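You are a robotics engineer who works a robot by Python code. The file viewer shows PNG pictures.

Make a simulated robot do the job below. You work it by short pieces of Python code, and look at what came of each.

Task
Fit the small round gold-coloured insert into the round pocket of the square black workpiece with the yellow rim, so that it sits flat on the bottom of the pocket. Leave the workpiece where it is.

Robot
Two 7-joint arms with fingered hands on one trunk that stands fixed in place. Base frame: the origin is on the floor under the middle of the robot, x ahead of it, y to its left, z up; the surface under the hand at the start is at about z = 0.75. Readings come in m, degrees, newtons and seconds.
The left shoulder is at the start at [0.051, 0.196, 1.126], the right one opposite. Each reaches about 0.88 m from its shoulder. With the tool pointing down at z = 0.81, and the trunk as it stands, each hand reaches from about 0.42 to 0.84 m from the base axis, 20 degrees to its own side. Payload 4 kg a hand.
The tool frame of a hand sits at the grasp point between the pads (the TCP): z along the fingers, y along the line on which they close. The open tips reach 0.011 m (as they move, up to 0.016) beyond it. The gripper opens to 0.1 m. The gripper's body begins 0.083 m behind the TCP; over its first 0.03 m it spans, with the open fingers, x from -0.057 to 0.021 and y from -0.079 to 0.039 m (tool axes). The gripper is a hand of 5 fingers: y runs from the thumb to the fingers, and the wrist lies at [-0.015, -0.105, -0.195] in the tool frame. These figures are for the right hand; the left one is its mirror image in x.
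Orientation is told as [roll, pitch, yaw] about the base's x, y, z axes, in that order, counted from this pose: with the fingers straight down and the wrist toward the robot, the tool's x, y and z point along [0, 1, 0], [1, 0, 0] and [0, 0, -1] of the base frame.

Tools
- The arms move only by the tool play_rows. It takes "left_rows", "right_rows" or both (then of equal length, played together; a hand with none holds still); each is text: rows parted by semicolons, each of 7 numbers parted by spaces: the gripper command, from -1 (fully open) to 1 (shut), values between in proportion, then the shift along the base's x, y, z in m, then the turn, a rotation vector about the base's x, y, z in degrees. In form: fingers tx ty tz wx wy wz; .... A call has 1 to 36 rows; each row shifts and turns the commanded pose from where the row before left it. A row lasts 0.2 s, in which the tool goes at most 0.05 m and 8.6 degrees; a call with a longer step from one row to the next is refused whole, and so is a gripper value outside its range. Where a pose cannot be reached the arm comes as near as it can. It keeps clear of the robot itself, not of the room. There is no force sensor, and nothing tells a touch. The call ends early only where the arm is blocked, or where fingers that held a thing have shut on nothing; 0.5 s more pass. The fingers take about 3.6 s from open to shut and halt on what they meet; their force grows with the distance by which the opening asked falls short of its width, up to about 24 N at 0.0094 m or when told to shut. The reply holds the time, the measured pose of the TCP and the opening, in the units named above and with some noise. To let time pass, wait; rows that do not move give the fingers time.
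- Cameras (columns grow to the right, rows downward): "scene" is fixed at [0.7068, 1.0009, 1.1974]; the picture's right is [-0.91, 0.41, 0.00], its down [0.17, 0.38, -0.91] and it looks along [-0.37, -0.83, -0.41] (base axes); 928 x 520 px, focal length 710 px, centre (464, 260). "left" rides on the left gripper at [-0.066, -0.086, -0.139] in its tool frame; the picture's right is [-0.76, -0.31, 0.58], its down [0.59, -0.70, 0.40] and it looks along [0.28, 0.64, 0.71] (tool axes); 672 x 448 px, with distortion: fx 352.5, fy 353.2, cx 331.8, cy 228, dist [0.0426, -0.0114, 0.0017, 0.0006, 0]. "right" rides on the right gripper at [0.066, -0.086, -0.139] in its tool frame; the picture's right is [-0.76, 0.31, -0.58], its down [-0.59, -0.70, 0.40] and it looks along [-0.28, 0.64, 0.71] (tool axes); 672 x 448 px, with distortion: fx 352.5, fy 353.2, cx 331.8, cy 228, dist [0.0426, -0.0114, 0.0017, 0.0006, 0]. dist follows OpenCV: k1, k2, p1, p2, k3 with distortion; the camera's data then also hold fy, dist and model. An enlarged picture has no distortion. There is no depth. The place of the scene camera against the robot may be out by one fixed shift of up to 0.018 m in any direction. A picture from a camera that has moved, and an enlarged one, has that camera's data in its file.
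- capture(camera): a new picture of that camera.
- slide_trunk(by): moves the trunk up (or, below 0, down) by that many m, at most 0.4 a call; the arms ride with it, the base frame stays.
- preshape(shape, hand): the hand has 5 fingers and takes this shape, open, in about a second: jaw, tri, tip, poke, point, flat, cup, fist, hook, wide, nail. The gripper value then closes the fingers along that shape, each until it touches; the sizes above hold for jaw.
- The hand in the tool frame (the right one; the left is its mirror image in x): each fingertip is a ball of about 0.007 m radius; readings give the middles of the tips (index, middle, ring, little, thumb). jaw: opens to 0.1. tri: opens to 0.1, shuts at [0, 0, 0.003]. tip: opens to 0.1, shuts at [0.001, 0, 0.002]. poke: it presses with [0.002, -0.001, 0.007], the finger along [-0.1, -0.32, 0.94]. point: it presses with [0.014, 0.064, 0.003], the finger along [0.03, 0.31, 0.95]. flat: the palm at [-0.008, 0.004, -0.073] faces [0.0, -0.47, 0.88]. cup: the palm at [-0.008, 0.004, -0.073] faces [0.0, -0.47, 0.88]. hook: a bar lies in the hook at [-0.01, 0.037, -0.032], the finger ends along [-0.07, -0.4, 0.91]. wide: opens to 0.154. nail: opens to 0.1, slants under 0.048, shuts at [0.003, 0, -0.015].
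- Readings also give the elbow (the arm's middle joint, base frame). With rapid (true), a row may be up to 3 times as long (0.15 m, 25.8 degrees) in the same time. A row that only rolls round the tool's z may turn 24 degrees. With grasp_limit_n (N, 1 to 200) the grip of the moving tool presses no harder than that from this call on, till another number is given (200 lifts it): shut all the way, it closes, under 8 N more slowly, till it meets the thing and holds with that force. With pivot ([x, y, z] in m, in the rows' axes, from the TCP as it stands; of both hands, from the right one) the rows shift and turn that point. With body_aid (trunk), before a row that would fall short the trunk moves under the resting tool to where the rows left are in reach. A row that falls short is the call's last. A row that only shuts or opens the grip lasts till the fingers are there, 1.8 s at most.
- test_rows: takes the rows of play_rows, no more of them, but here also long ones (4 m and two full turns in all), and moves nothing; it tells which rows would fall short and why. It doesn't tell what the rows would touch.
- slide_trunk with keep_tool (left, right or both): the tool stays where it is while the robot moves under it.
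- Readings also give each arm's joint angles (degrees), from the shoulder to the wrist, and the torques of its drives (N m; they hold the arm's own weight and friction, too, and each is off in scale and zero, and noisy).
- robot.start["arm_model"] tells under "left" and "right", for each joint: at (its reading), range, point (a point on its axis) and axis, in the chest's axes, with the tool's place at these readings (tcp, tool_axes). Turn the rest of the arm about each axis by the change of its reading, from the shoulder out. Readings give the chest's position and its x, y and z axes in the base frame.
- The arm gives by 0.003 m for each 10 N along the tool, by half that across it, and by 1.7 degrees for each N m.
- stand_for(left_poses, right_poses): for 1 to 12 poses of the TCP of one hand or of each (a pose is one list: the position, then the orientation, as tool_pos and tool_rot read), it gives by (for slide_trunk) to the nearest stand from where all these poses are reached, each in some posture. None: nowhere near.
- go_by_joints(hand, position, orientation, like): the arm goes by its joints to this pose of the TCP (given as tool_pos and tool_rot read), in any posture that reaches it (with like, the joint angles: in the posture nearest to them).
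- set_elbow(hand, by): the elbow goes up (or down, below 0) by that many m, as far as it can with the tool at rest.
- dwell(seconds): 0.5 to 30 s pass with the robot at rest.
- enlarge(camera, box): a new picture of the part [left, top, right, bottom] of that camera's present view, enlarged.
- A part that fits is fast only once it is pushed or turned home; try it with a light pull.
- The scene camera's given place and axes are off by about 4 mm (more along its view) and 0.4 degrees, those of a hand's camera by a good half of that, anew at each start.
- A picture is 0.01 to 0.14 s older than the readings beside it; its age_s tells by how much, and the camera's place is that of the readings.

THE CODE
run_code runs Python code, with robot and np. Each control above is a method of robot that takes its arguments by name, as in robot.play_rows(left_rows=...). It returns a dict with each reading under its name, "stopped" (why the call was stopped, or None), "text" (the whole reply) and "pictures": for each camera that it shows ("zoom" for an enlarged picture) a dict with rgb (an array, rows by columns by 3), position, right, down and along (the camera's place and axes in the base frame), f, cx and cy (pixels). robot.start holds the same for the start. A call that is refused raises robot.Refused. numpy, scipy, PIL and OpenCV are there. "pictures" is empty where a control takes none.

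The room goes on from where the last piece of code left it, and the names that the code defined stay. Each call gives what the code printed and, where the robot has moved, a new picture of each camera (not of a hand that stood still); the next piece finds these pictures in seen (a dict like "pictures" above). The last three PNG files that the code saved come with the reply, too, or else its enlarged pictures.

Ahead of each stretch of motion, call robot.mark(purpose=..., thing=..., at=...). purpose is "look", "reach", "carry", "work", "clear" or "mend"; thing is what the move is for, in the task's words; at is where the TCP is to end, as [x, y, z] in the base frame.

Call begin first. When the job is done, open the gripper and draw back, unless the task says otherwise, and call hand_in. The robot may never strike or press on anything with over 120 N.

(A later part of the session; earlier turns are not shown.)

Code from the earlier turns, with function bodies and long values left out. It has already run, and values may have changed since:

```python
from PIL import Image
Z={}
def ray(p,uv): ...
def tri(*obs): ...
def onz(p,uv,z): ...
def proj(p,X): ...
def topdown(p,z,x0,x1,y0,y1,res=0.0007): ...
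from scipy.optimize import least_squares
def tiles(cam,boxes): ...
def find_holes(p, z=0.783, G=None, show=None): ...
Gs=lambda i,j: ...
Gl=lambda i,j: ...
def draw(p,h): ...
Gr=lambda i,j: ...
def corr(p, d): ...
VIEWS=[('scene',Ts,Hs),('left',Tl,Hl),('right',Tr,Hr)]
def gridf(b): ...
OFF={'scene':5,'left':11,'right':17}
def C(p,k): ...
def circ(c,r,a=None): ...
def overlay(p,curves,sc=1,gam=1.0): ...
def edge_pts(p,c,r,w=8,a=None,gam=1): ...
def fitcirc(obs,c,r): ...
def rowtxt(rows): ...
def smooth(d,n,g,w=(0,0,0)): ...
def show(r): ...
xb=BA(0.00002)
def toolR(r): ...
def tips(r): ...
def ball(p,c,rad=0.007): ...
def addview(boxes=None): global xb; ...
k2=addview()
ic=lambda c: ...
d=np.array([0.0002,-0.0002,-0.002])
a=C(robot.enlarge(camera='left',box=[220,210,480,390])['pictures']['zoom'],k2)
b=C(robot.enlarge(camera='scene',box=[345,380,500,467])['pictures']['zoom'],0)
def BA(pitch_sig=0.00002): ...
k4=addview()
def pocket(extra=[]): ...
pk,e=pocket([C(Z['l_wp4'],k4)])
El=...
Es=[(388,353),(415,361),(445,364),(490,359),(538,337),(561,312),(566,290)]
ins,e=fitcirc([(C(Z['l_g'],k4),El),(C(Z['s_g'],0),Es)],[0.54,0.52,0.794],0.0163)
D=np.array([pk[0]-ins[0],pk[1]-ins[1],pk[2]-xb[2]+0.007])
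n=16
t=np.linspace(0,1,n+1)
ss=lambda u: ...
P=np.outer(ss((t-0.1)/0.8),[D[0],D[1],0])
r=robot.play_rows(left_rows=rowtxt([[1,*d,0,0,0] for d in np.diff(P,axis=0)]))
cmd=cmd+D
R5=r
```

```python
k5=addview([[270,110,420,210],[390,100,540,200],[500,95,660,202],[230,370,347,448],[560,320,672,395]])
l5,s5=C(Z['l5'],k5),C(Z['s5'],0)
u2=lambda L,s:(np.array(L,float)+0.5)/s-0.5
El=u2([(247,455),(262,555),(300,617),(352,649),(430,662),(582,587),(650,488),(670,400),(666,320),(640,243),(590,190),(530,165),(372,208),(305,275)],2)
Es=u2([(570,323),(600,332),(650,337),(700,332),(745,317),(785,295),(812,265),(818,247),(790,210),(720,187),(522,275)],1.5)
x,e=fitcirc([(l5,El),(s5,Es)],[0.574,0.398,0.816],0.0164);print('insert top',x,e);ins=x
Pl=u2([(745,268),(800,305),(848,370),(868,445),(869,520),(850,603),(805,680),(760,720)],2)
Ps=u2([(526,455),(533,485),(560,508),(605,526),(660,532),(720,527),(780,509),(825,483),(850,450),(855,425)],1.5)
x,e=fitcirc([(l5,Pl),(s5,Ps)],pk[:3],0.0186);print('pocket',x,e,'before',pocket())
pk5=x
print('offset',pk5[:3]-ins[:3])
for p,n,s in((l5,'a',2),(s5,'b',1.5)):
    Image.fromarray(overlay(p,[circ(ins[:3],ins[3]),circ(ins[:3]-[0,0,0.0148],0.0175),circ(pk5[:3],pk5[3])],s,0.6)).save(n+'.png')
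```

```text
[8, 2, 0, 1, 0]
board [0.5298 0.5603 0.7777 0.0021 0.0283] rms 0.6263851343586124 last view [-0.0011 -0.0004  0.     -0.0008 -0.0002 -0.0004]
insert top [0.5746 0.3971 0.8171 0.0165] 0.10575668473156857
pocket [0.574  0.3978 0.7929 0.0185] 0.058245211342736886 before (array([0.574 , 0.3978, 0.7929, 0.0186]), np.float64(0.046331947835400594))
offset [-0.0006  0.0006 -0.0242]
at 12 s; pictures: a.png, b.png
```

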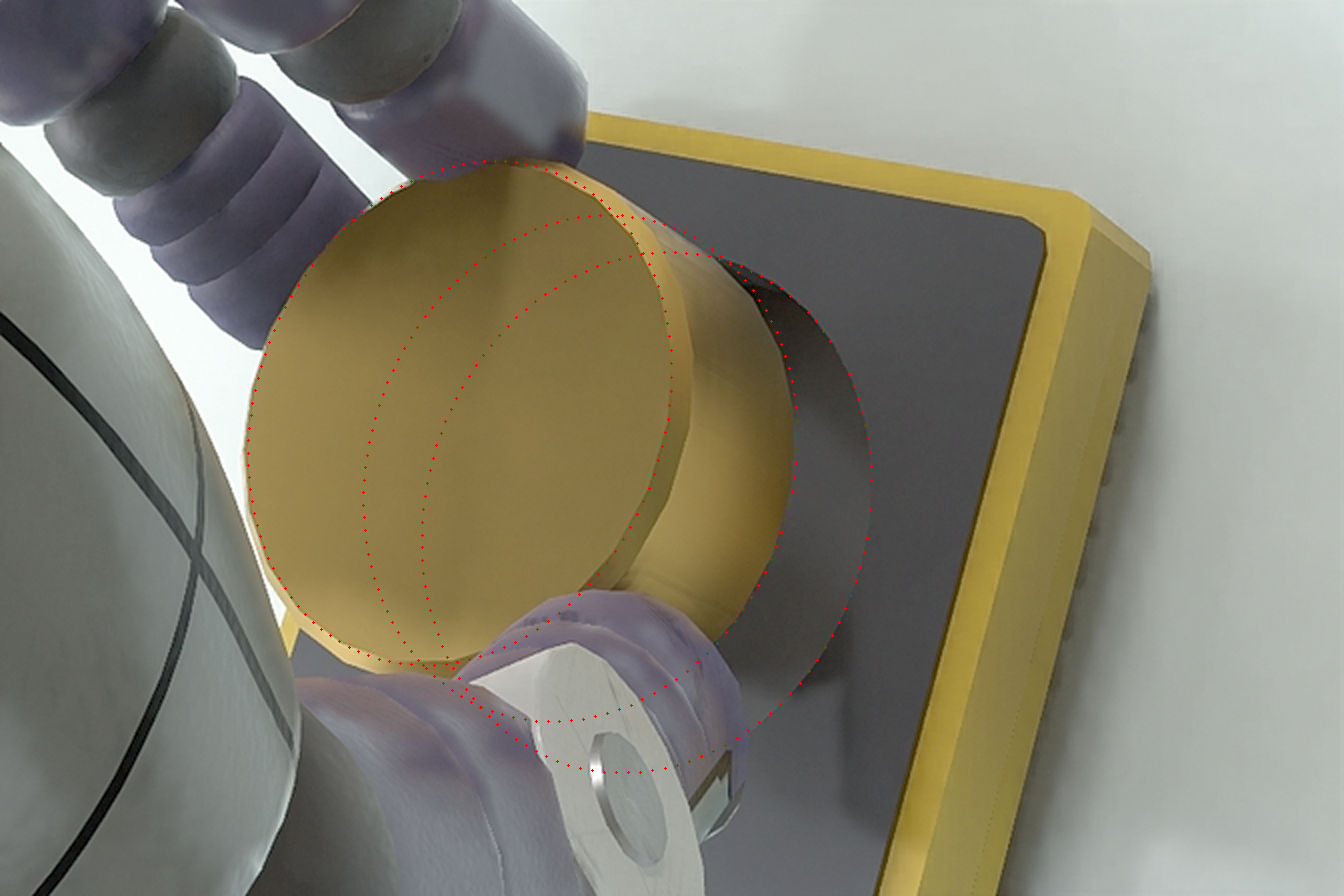

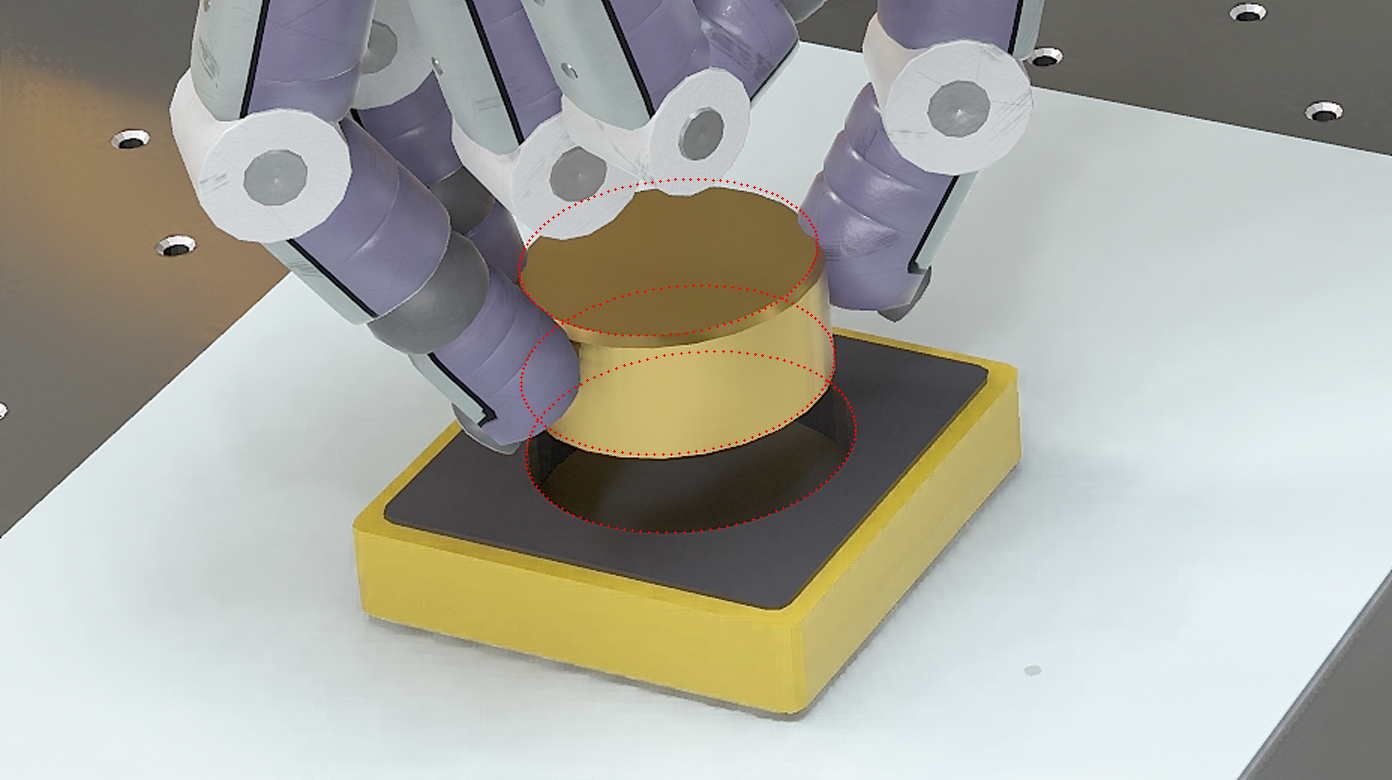

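```python
Bl=u2([(750,295),(779,350),(793,415),(791,487),(774,553),(745,610),(722,637)],2)
Bs=u2([(560,441),(600,454),(650,459),(700,455),(750,442),(795,420),(824,395)],1.5)
def fitcyl(top,bot,c0):
    def f(x):
        n=np.array([x[3],x[4],1]);n/=np.linalg.norm(n);r=[]
        for obs,c,rad in((top,x[:3],0.01645),(bot,x[:3]-n*x[5],0.01745)):
            for p,E in obs:
                for uv in E:
                    o,d=ray(p,uv);X=o+d*((c-o)@n)/(d@n);r.append((np.linalg.norm(X-c)-rad)*1e3)
        r.append((x[5]-0.0148)*300)
        return np.array(r)
    s=least_squares(f,[*c0,0,0,0.015],loss='soft_l1',f_scale=0.15,x_scale=1e-3);x=s.x
    n=np.array([x[3],x[4],1]);n/=np.linalg.norm(n)
    print('top',x[:3],'tilt deg',np.degrees(x[3:5]),'h',x[5],'bottom',x[:3]-n*(x[5]+0.001),'res',np.sqrt(np.mean(s.fun**2)))
    return x[:3],n,x[:3]-n*(x[5]+0.001)
top,n,bot=fitcyl([(l5,El),(s5,Es)],[(l5,Bl),(s5,Bs)],ins[:3]);print(pk5[:3]-bot)
print(tips(R5)[[0,1,4]])
```

```text
top [0.5748 0.3974 0.8168] tilt deg [ 0.0748 -1.4347] h 0.015106575317780441 bottom [0.5748 0.3978 0.8007] res 0.16200695498823617
[-0.0007 -0.     -0.0078]
[[0.595  0.3876 0.8134]
 [0.5956 0.4047 0.8139]
 [0.553  0.3955 0.8144]]
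at 12 s; pictures: none, as the robot has not moved
```

```python
d=np.array([-0.0007,0.0001,-0.011])
robot.mark(purpose='carry',thing='gold-coloured insert',at=[float(v) for v in cmd+d])
rows=[[1,d[0]/2,d[1]/2,-0.002,-0.6,0,0],[1,d[0]/2,d[1]/2,-0.003,-0.6,0,0],[1,0,0,-0.002,0,0,0],[1,0,0,-0.0015,0,0,0],[1,0,0,-0.0015,0,0,0],[1,0,0,-0.001,0,0,0]]
r=robot.play_rows(left_rows=rowtxt(rows),pivot=[-0.002,0.001,-0.016]);cmd=cmd+d;show(r);R6=r
k6=addview([[270,90,420,190],[390,80,540,180],[500,70,660,177],[230,370,347,448],[560,320,672,395]])
Z['l6']=robot.enlarge(camera='left',box=[280,245,460,365])['pictures']['zoom']
Z['s6']=robot.enlarge(camera='scene',box=[270,320,425,407])['pictures']['zoom']
Image.fromarray(overlay(Z['l6'],[],2,0.6)).save('a.png')
Image.fromarray(overlay(Z['s6'],[],1.5,0.6)).save('b.png')
```

```text
{'stopped': None, 'time': 13.9, 'left_tool_pos': [0.5765, 0.3977, 0.8061], 'left_tool_rot': [-1.2, 0.1, 0.0], 'left_finger_gap': 0.0287, 'left_shape': 'tri', 'left_fingertips': [[-0.0085, 0.0188, 0.0038], [0.0086, 0.0194, 0.0033], [0.023, -0.019, -0.0548], [0.0318, -0.0169, -0.0627], [-0.0006, -0.0232, 0.0028]], 'left_joint angles': [28.3, 51.8, -13.3, 95.4, 48.1, -68.6, 13.7], 'left_joint torques': [10.6, 10.98, 6.77, 4.82, -0.13, 0.86, 0.11], 'left_elbow': [0.1621, 0.4608, 0.9379], "left joints allow a turn about the tool's z of": [110.0, -170.0], 'chest position': [0.0323, 0.0008, 1.1277]}
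[7, 2, 1, 1, 0]
board [0.5298 0.5602 0.7776 0.0019 0.0283] rms 0.6201521995348168 last view [-0.0005 -0.0009 -0.0003  0.0005  0.0007  0.0007]
at 14 s; pictures: scene, left, a.png, b.png
```

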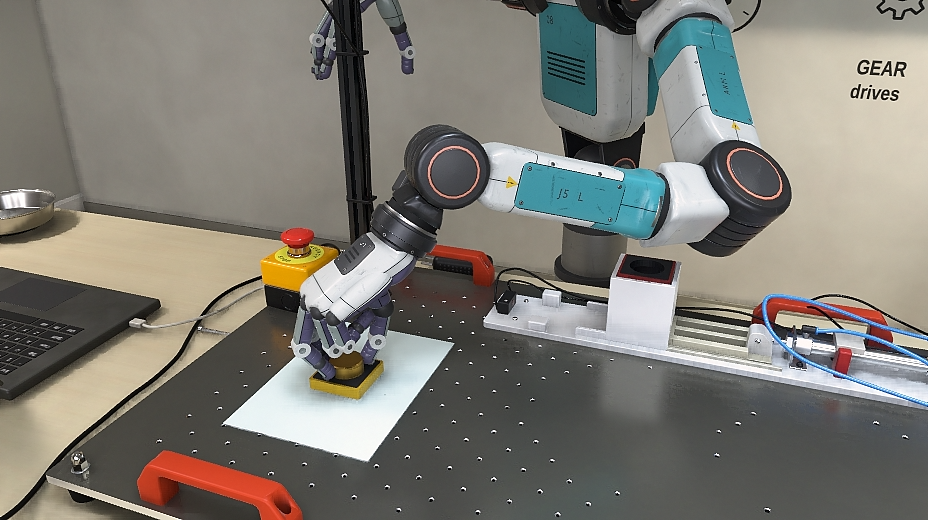

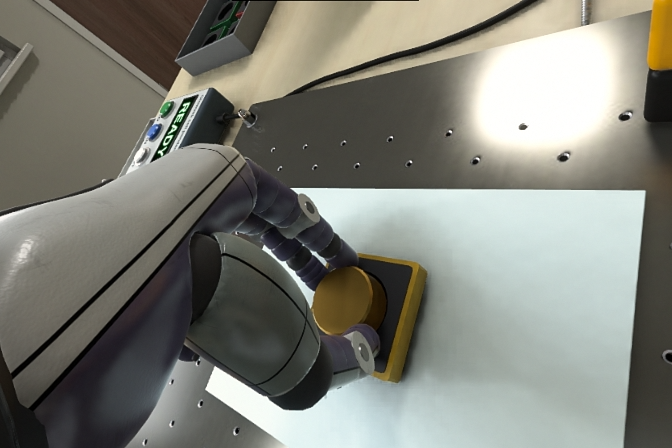

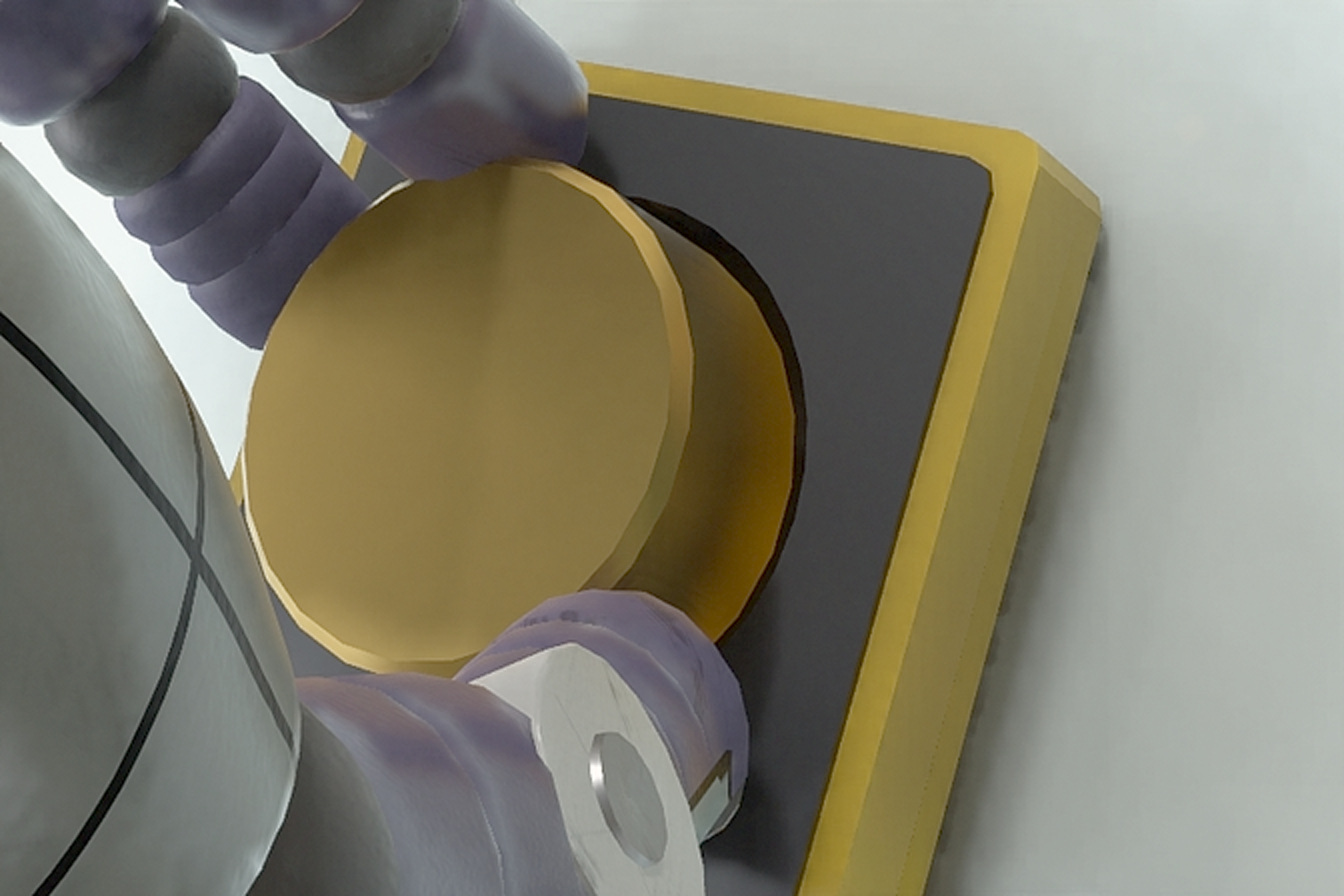

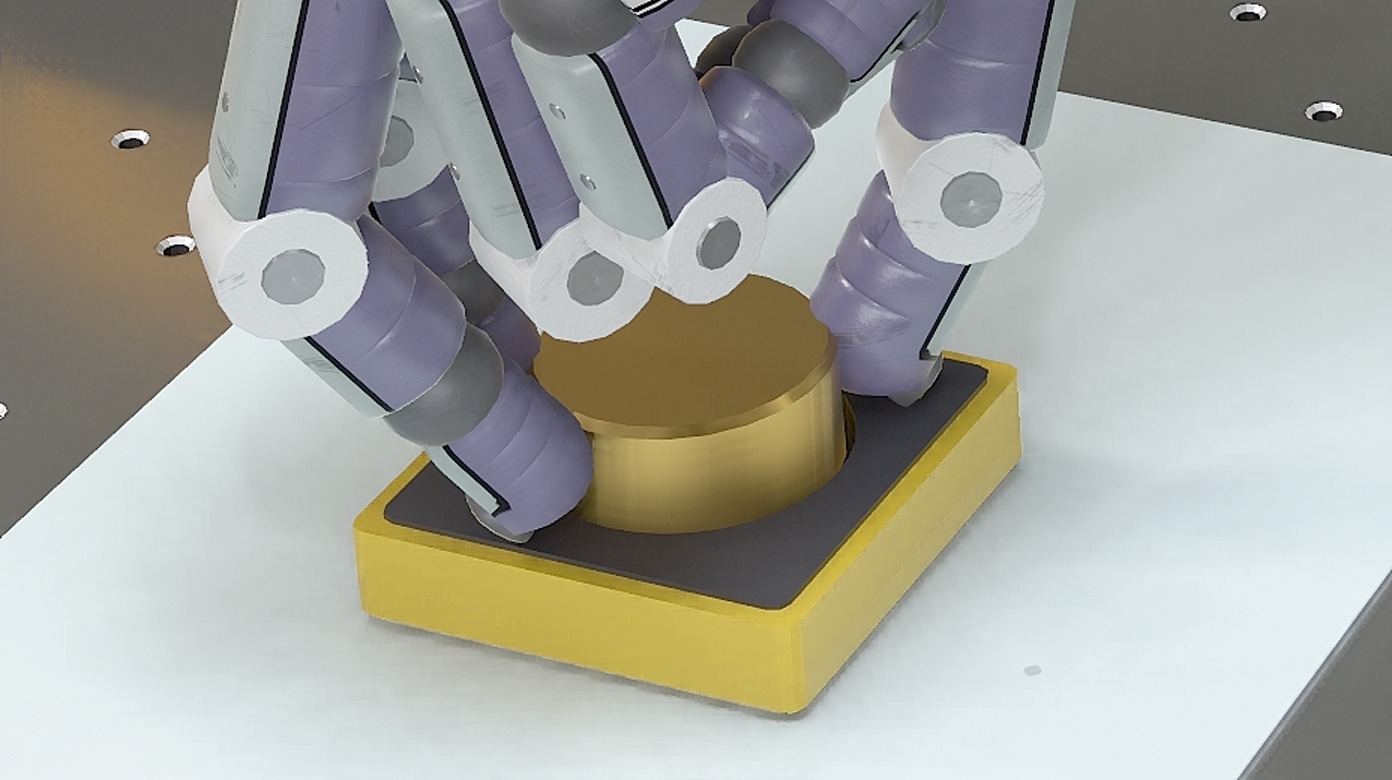

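```python
l6,s6=C(Z['l6'],k6),C(Z['s6'],0)
Es6=u2([(580,415),(620,424),(665,427),(715,421),(760,406),(800,383),(824,357),(829,335),(800,295),(755,275),(535,368)],1.5)
top,n,bot=fitcyl([(l6,El),(s6,Es6)],[(l6,Bl)],[0.574,0.398,0.806]);pk,_=pocket();print(pk,pk[:3]-bot)
tp=tips(R6);print(tp[[0,1,4]])
for uv,y in(((522,542),tp[1,1]),((906,406),tp[4,1])):
    o,dd=ray(s6,u2([uv],1.5)[0])
    for dy in(0,0.003):print(o+dd*(y+dy-o[1])/dd[1])
```

```text
top [0.5744 0.3984 0.8057] tilt deg [ 0.3188 -0.5639] h 0.015109926802906563 bottom [0.5743 0.3985 0.7896] res 0.14107317294165064
[0.574  0.3977 0.7928 0.0186] [-0.0003 -0.0008  0.0032]
[[0.5953 0.3891 0.8024]
 [0.5959 0.4062 0.8026]
 [0.5533 0.397  0.8034]]
[0.5958 0.4062 0.7904]
[0.5964 0.4092 0.7924]
[0.5485 0.397  0.7902]
[0.5493 0.4    0.7921]
at 14 s; pictures: none, as the robot has not moved
```

```python
d=np.array([-0.0002,-0.0005,-0.001])
robot.mark(purpose='carry',thing='gold-coloured insert',at=[float(v) for v in cmd+d])
r=robot.play_rows(left_rows=rowtxt([[1,*d,0,0,0],[1,0,0,0,0,0,0],[0.2,0,0,0,0,0,0]]));cmd=cmd+d;show(r);R7=r
Z['l7']=robot.enlarge(camera='left',box=[280,245,460,365])['pictures']['zoom']
Z['s7']=robot.enlarge(camera='scene',box=[270,320,425,407])['pictures']['zoom']
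Image.fromarray(overlay(Z['l7'],[],2,0.6)).save('a.png')
Image.fromarray(overlay(Z['s7'],[],1.5,0.6)).save('b.png')
```

```text
{'stopped': None, 'time': 15.6, 'left_tool_pos': [0.575, 0.3979, 0.8052], 'left_tool_rot': [-1.2, 0.1, 0.0], 'left_finger_gap': 0.0405, 'left_shape': 'tri', 'left_fingertips': [[-0.0085, 0.0253, 0.004], [0.0092, 0.027, 0.0033], [0.023, -0.019, -0.0548], [0.0326, -0.0175, -0.0631], [-0.0007, -0.03, 0.002]], 'left_joint angles': [28.3, 51.8, -13.4, 95.4, 48.0, -68.6, 13.8], 'left_joint torques': [9.85, 11.14, 6.11, 4.78, -0.1, 0.57, -0.01], 'left_elbow': [0.1593, 0.4613, 0.9305], "left joints allow a turn about the tool's z of": [110.0, -170.0], 'chest position': [0.0322, 0.0007, 1.1277]}
at 16 s; pictures: scene, left, a.png, b.png
```

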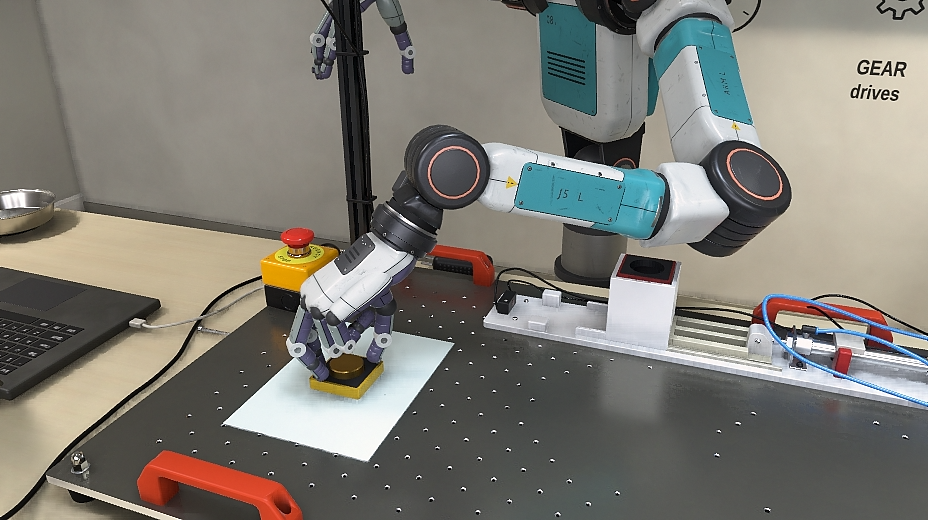

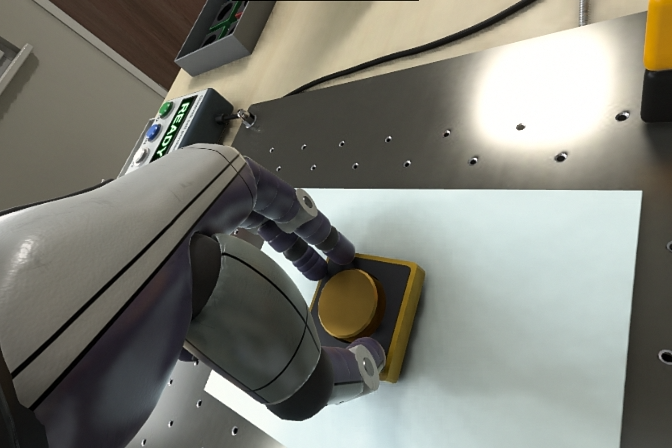

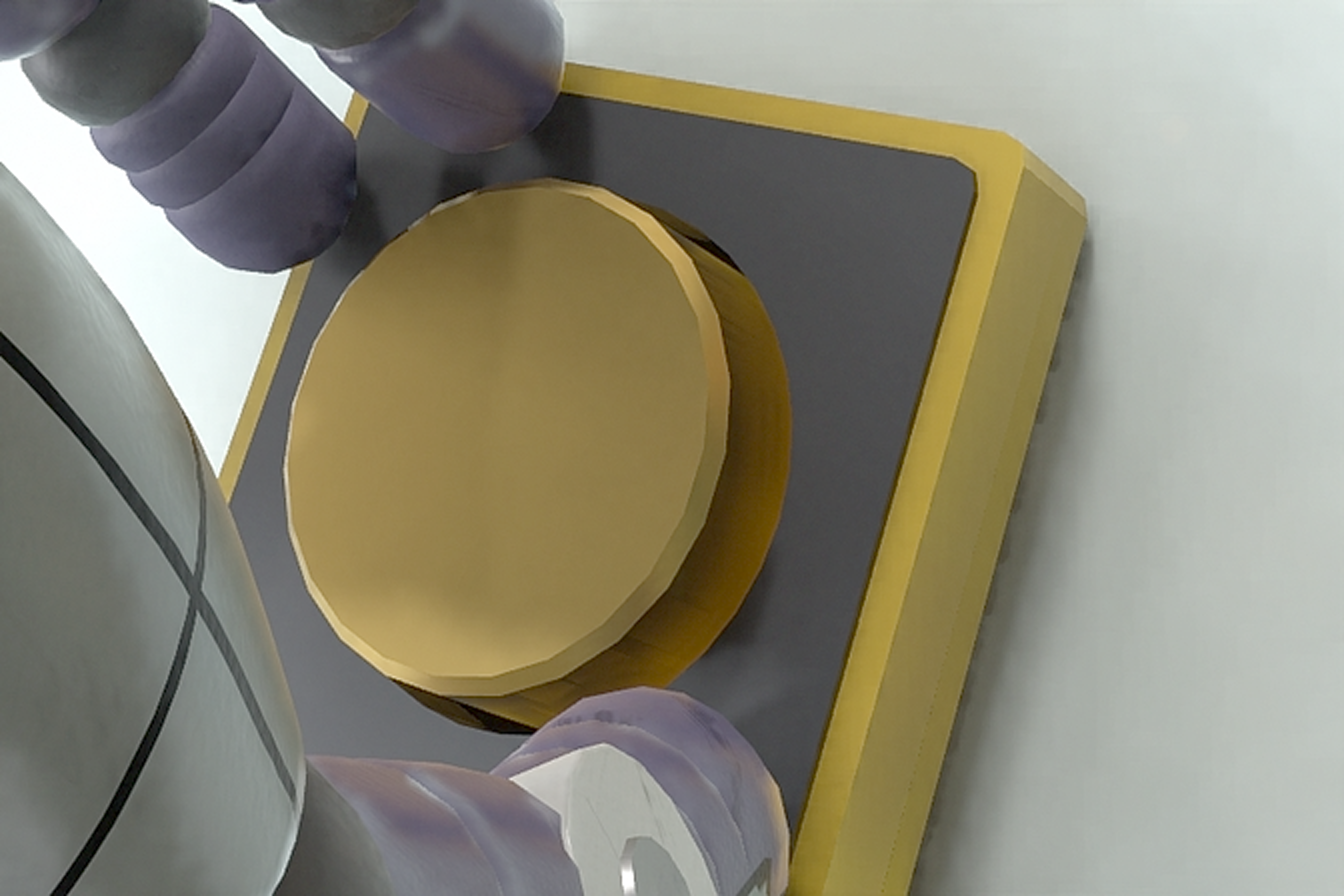

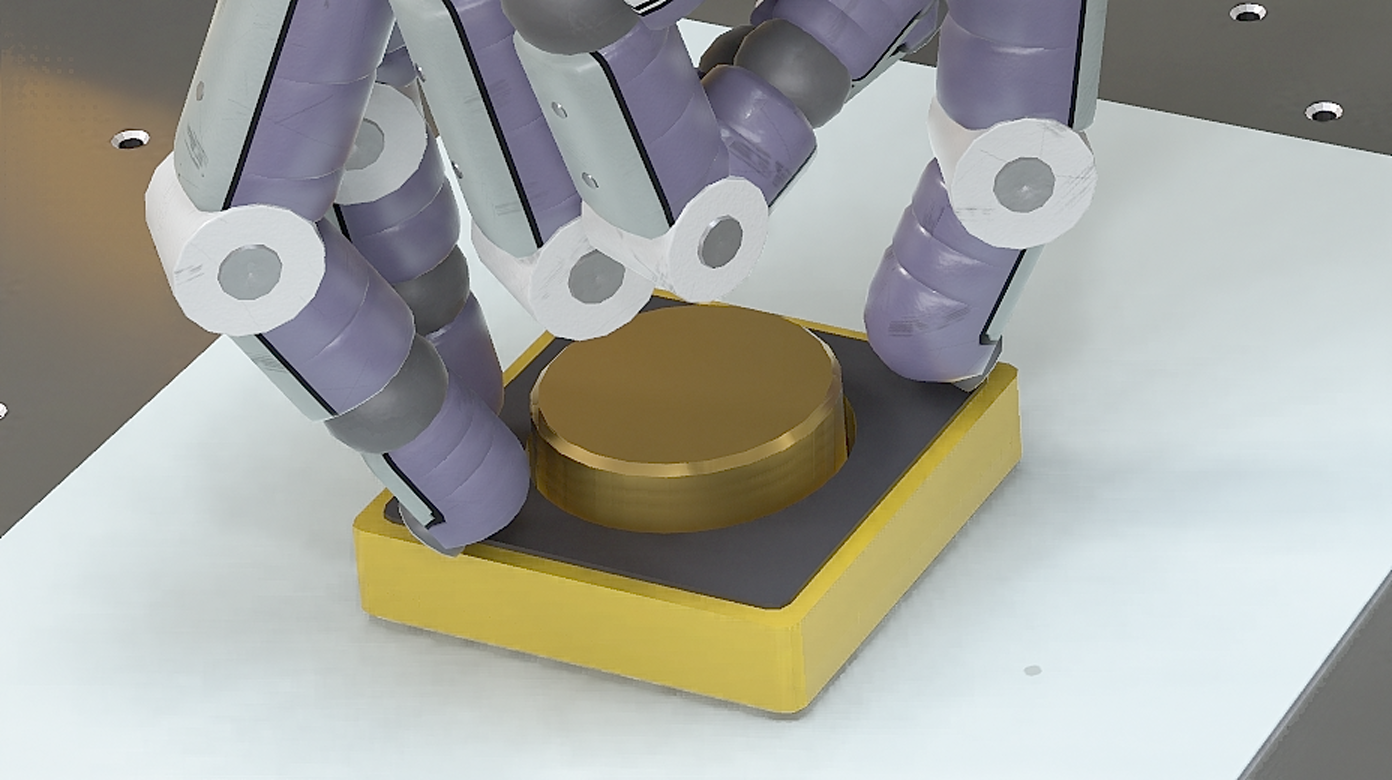

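```python
k7=addview([[270,90,420,190],[390,80,540,180],[500,70,660,177],[230,370,347,448],[560,320,672,395]])
l7,s7=C(Z['l7'],k7),C(Z['s7'],0)
El7=u2([(291,470),(308,565),(343,626),(392,662),(450,677),(500,676),(555,655),(610,620),(655,566),(688,500),(706,432),(706,365),(690,295),(655,235),(600,200),(540,183),(400,240),(335,315)],2)
Es7=u2([(539,400),(548,425),(575,446),(620,460),(668,464),(715,460),(765,445),(805,420),(828,390),(833,368),(805,330),(720,305)],1.5)
top,n,_=fitcyl([(l7,El7),(s7,Es7)],[],[0.574,0.398,0.801]);pk,_=pocket()
print('rim',pk,'stands out',top[2]-pk[2])
# pocket depth from the earlier empty views
def depth(p,E):
    return least_squares(lambda z:[np.hypot(*(onz(p,uv,z[0])[:2]-pk[:2]))-pk[3] for uv in E],[0.785],x_scale=1e-3,gtol=1e-14).x[0]
print('depth',pk[2]-depth(C(Z['l_wp1'],3),[(262,215),(330,162),(390,142),(440,137),(500,146)]),pk[2]-depth(C(Z['s_wp'],0),[(400,222),(440,207),(490,201),(550,208)]))
x,e=fitcirc([(C(Z['l_ins1'],3),[(150,215),(158,282),(182,319),(247,354),(285,358),(330,351),(382,326),(440,263),(468,190),(457,128),(408,70),(335,55),(262,72)]),(C(Z['s_ins1'],0),[(298,207),(309,239),(352,265),(410,272),(466,259),(330,157),(385,136)])],[0.54,0.52,0.794],0.0163)
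print('insert height',x[2]-xb[2])
Image.fromarray(overlay(s7,[circ(top,0.01645),circ(pk[:3],pk[3])],1.5,0.6)).save('b.png')
```

```text
[7, 2, 1, 0, 0]
board [0.5299 0.5601 0.7777 0.0014 0.0283] rms 0.6147394316181424 last view [-0.0005  0.001   0.001   0.0001  0.      0.0011]
top [0.5741 0.3974 0.8005] tilt deg [-0.1253  0.2661] h 0.0148 bottom [0.5741 0.3973 0.7847] res 0.1398241382944419
rim [0.574  0.3976 0.793  0.0186] stands out 0.007494494748797709
depth 0.007957210431135842 0.008154772081826578
insert height 0.015767646242128452
at 16 s; pictures: b.png
```

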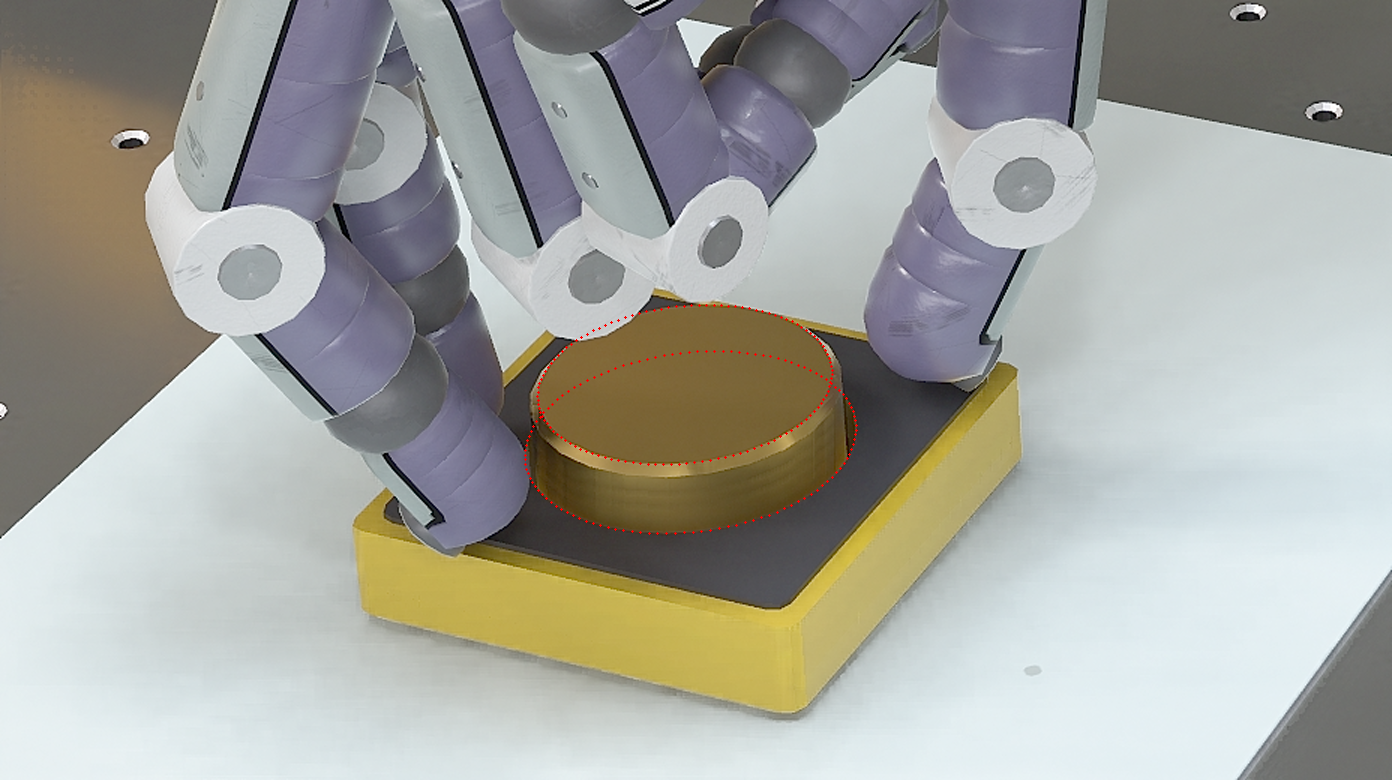

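```python
D=np.array([-0.05,0.06,0.085])
robot.mark(purpose='clear',thing='gold-coloured insert',at=[float(v) for v in cmd+D])
n=12;t=np.linspace(0,1,n+1)
P=np.outer(ss((t-0.3)/0.7),[D[0],D[1],0]);P[:,2]=D[2]*ss(t/0.8)
r=robot.play_rows(left_rows=rowtxt([[0.2 if i<2 else -1,*d,0,0,0] for i,d in enumerate(np.diff(P,axis=0))]));cmd=cmd+D;show(r)
s8=C(robot.enlarge(camera='scene',box=[270,320,425,407])['pictures']['zoom'],0)
Image.fromarray(overlay(s8,[circ(top,0.01645),circ(pk[:3],pk[3])],1.5,0.7)).save('b.png')
```

```text
{'stopped': None, 'time': 18.3, 'left_tool_pos': [0.5259, 0.4566, 0.8903], 'left_tool_rot': [-1.2, 0.0, 0.0], 'left_finger_gap': 0.1, 'left_shape': 'tri', 'left_fingertips': [[-0.0091, 0.055, 0.0003], [0.0095, 0.0568, 0.0041], [0.0226, -0.0171, -0.0407], [0.0334, -0.0161, -0.0492], [-0.0002, -0.058, 0.003]], 'left_joint angles': [20.3, 65.0, -0.2, 101.7, 62.1, -72.3, 11.6], 'left_joint torques': [8.59, 13.88, 7.01, 3.35, -0.09, 0.72, 0.01], 'left_elbow': [0.1156, 0.5084, 0.9901], "left joints allow a turn about the tool's z of": [160.0, -170.0], 'chest position': [0.0322, 0.0009, 1.1281]}
at 18 s; pictures: scene, left, b.png
```

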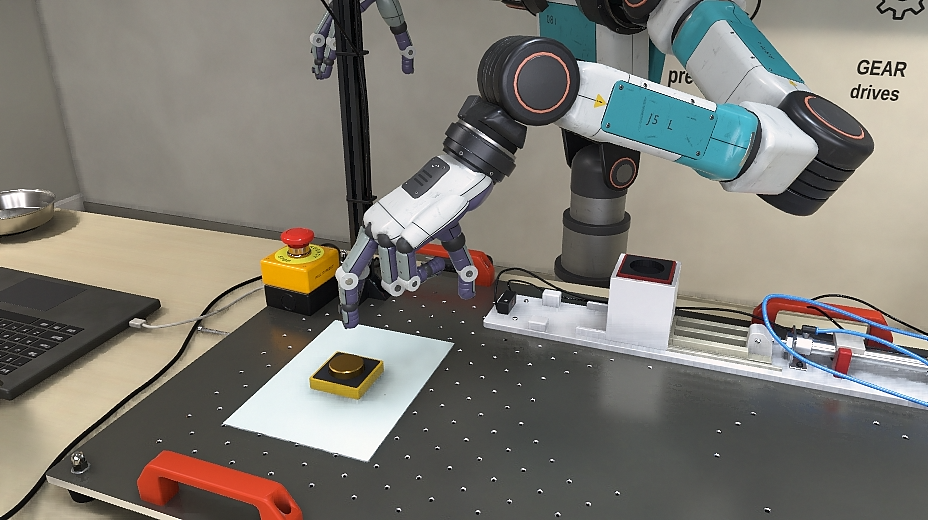

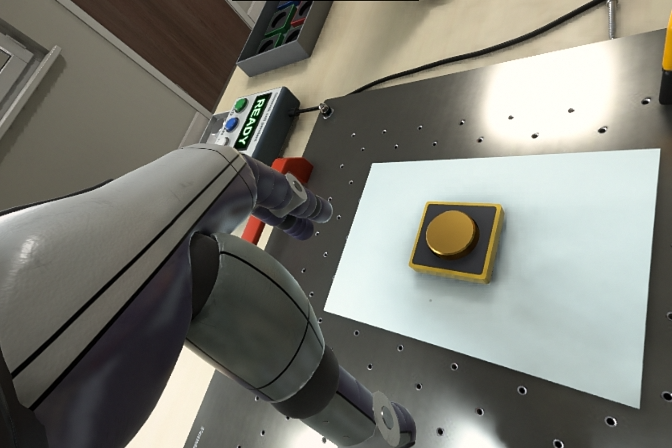

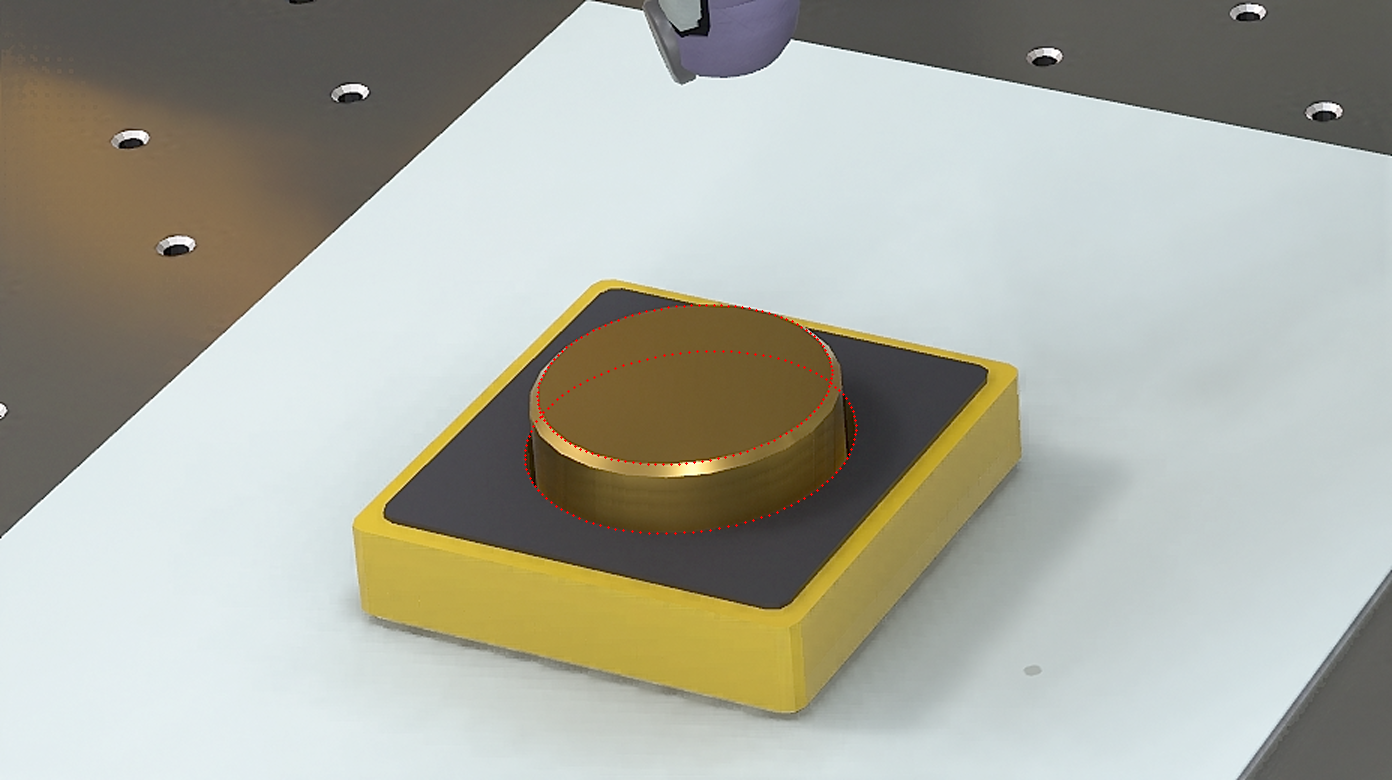

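Request:
hand_in()

```text
Handed in.
```

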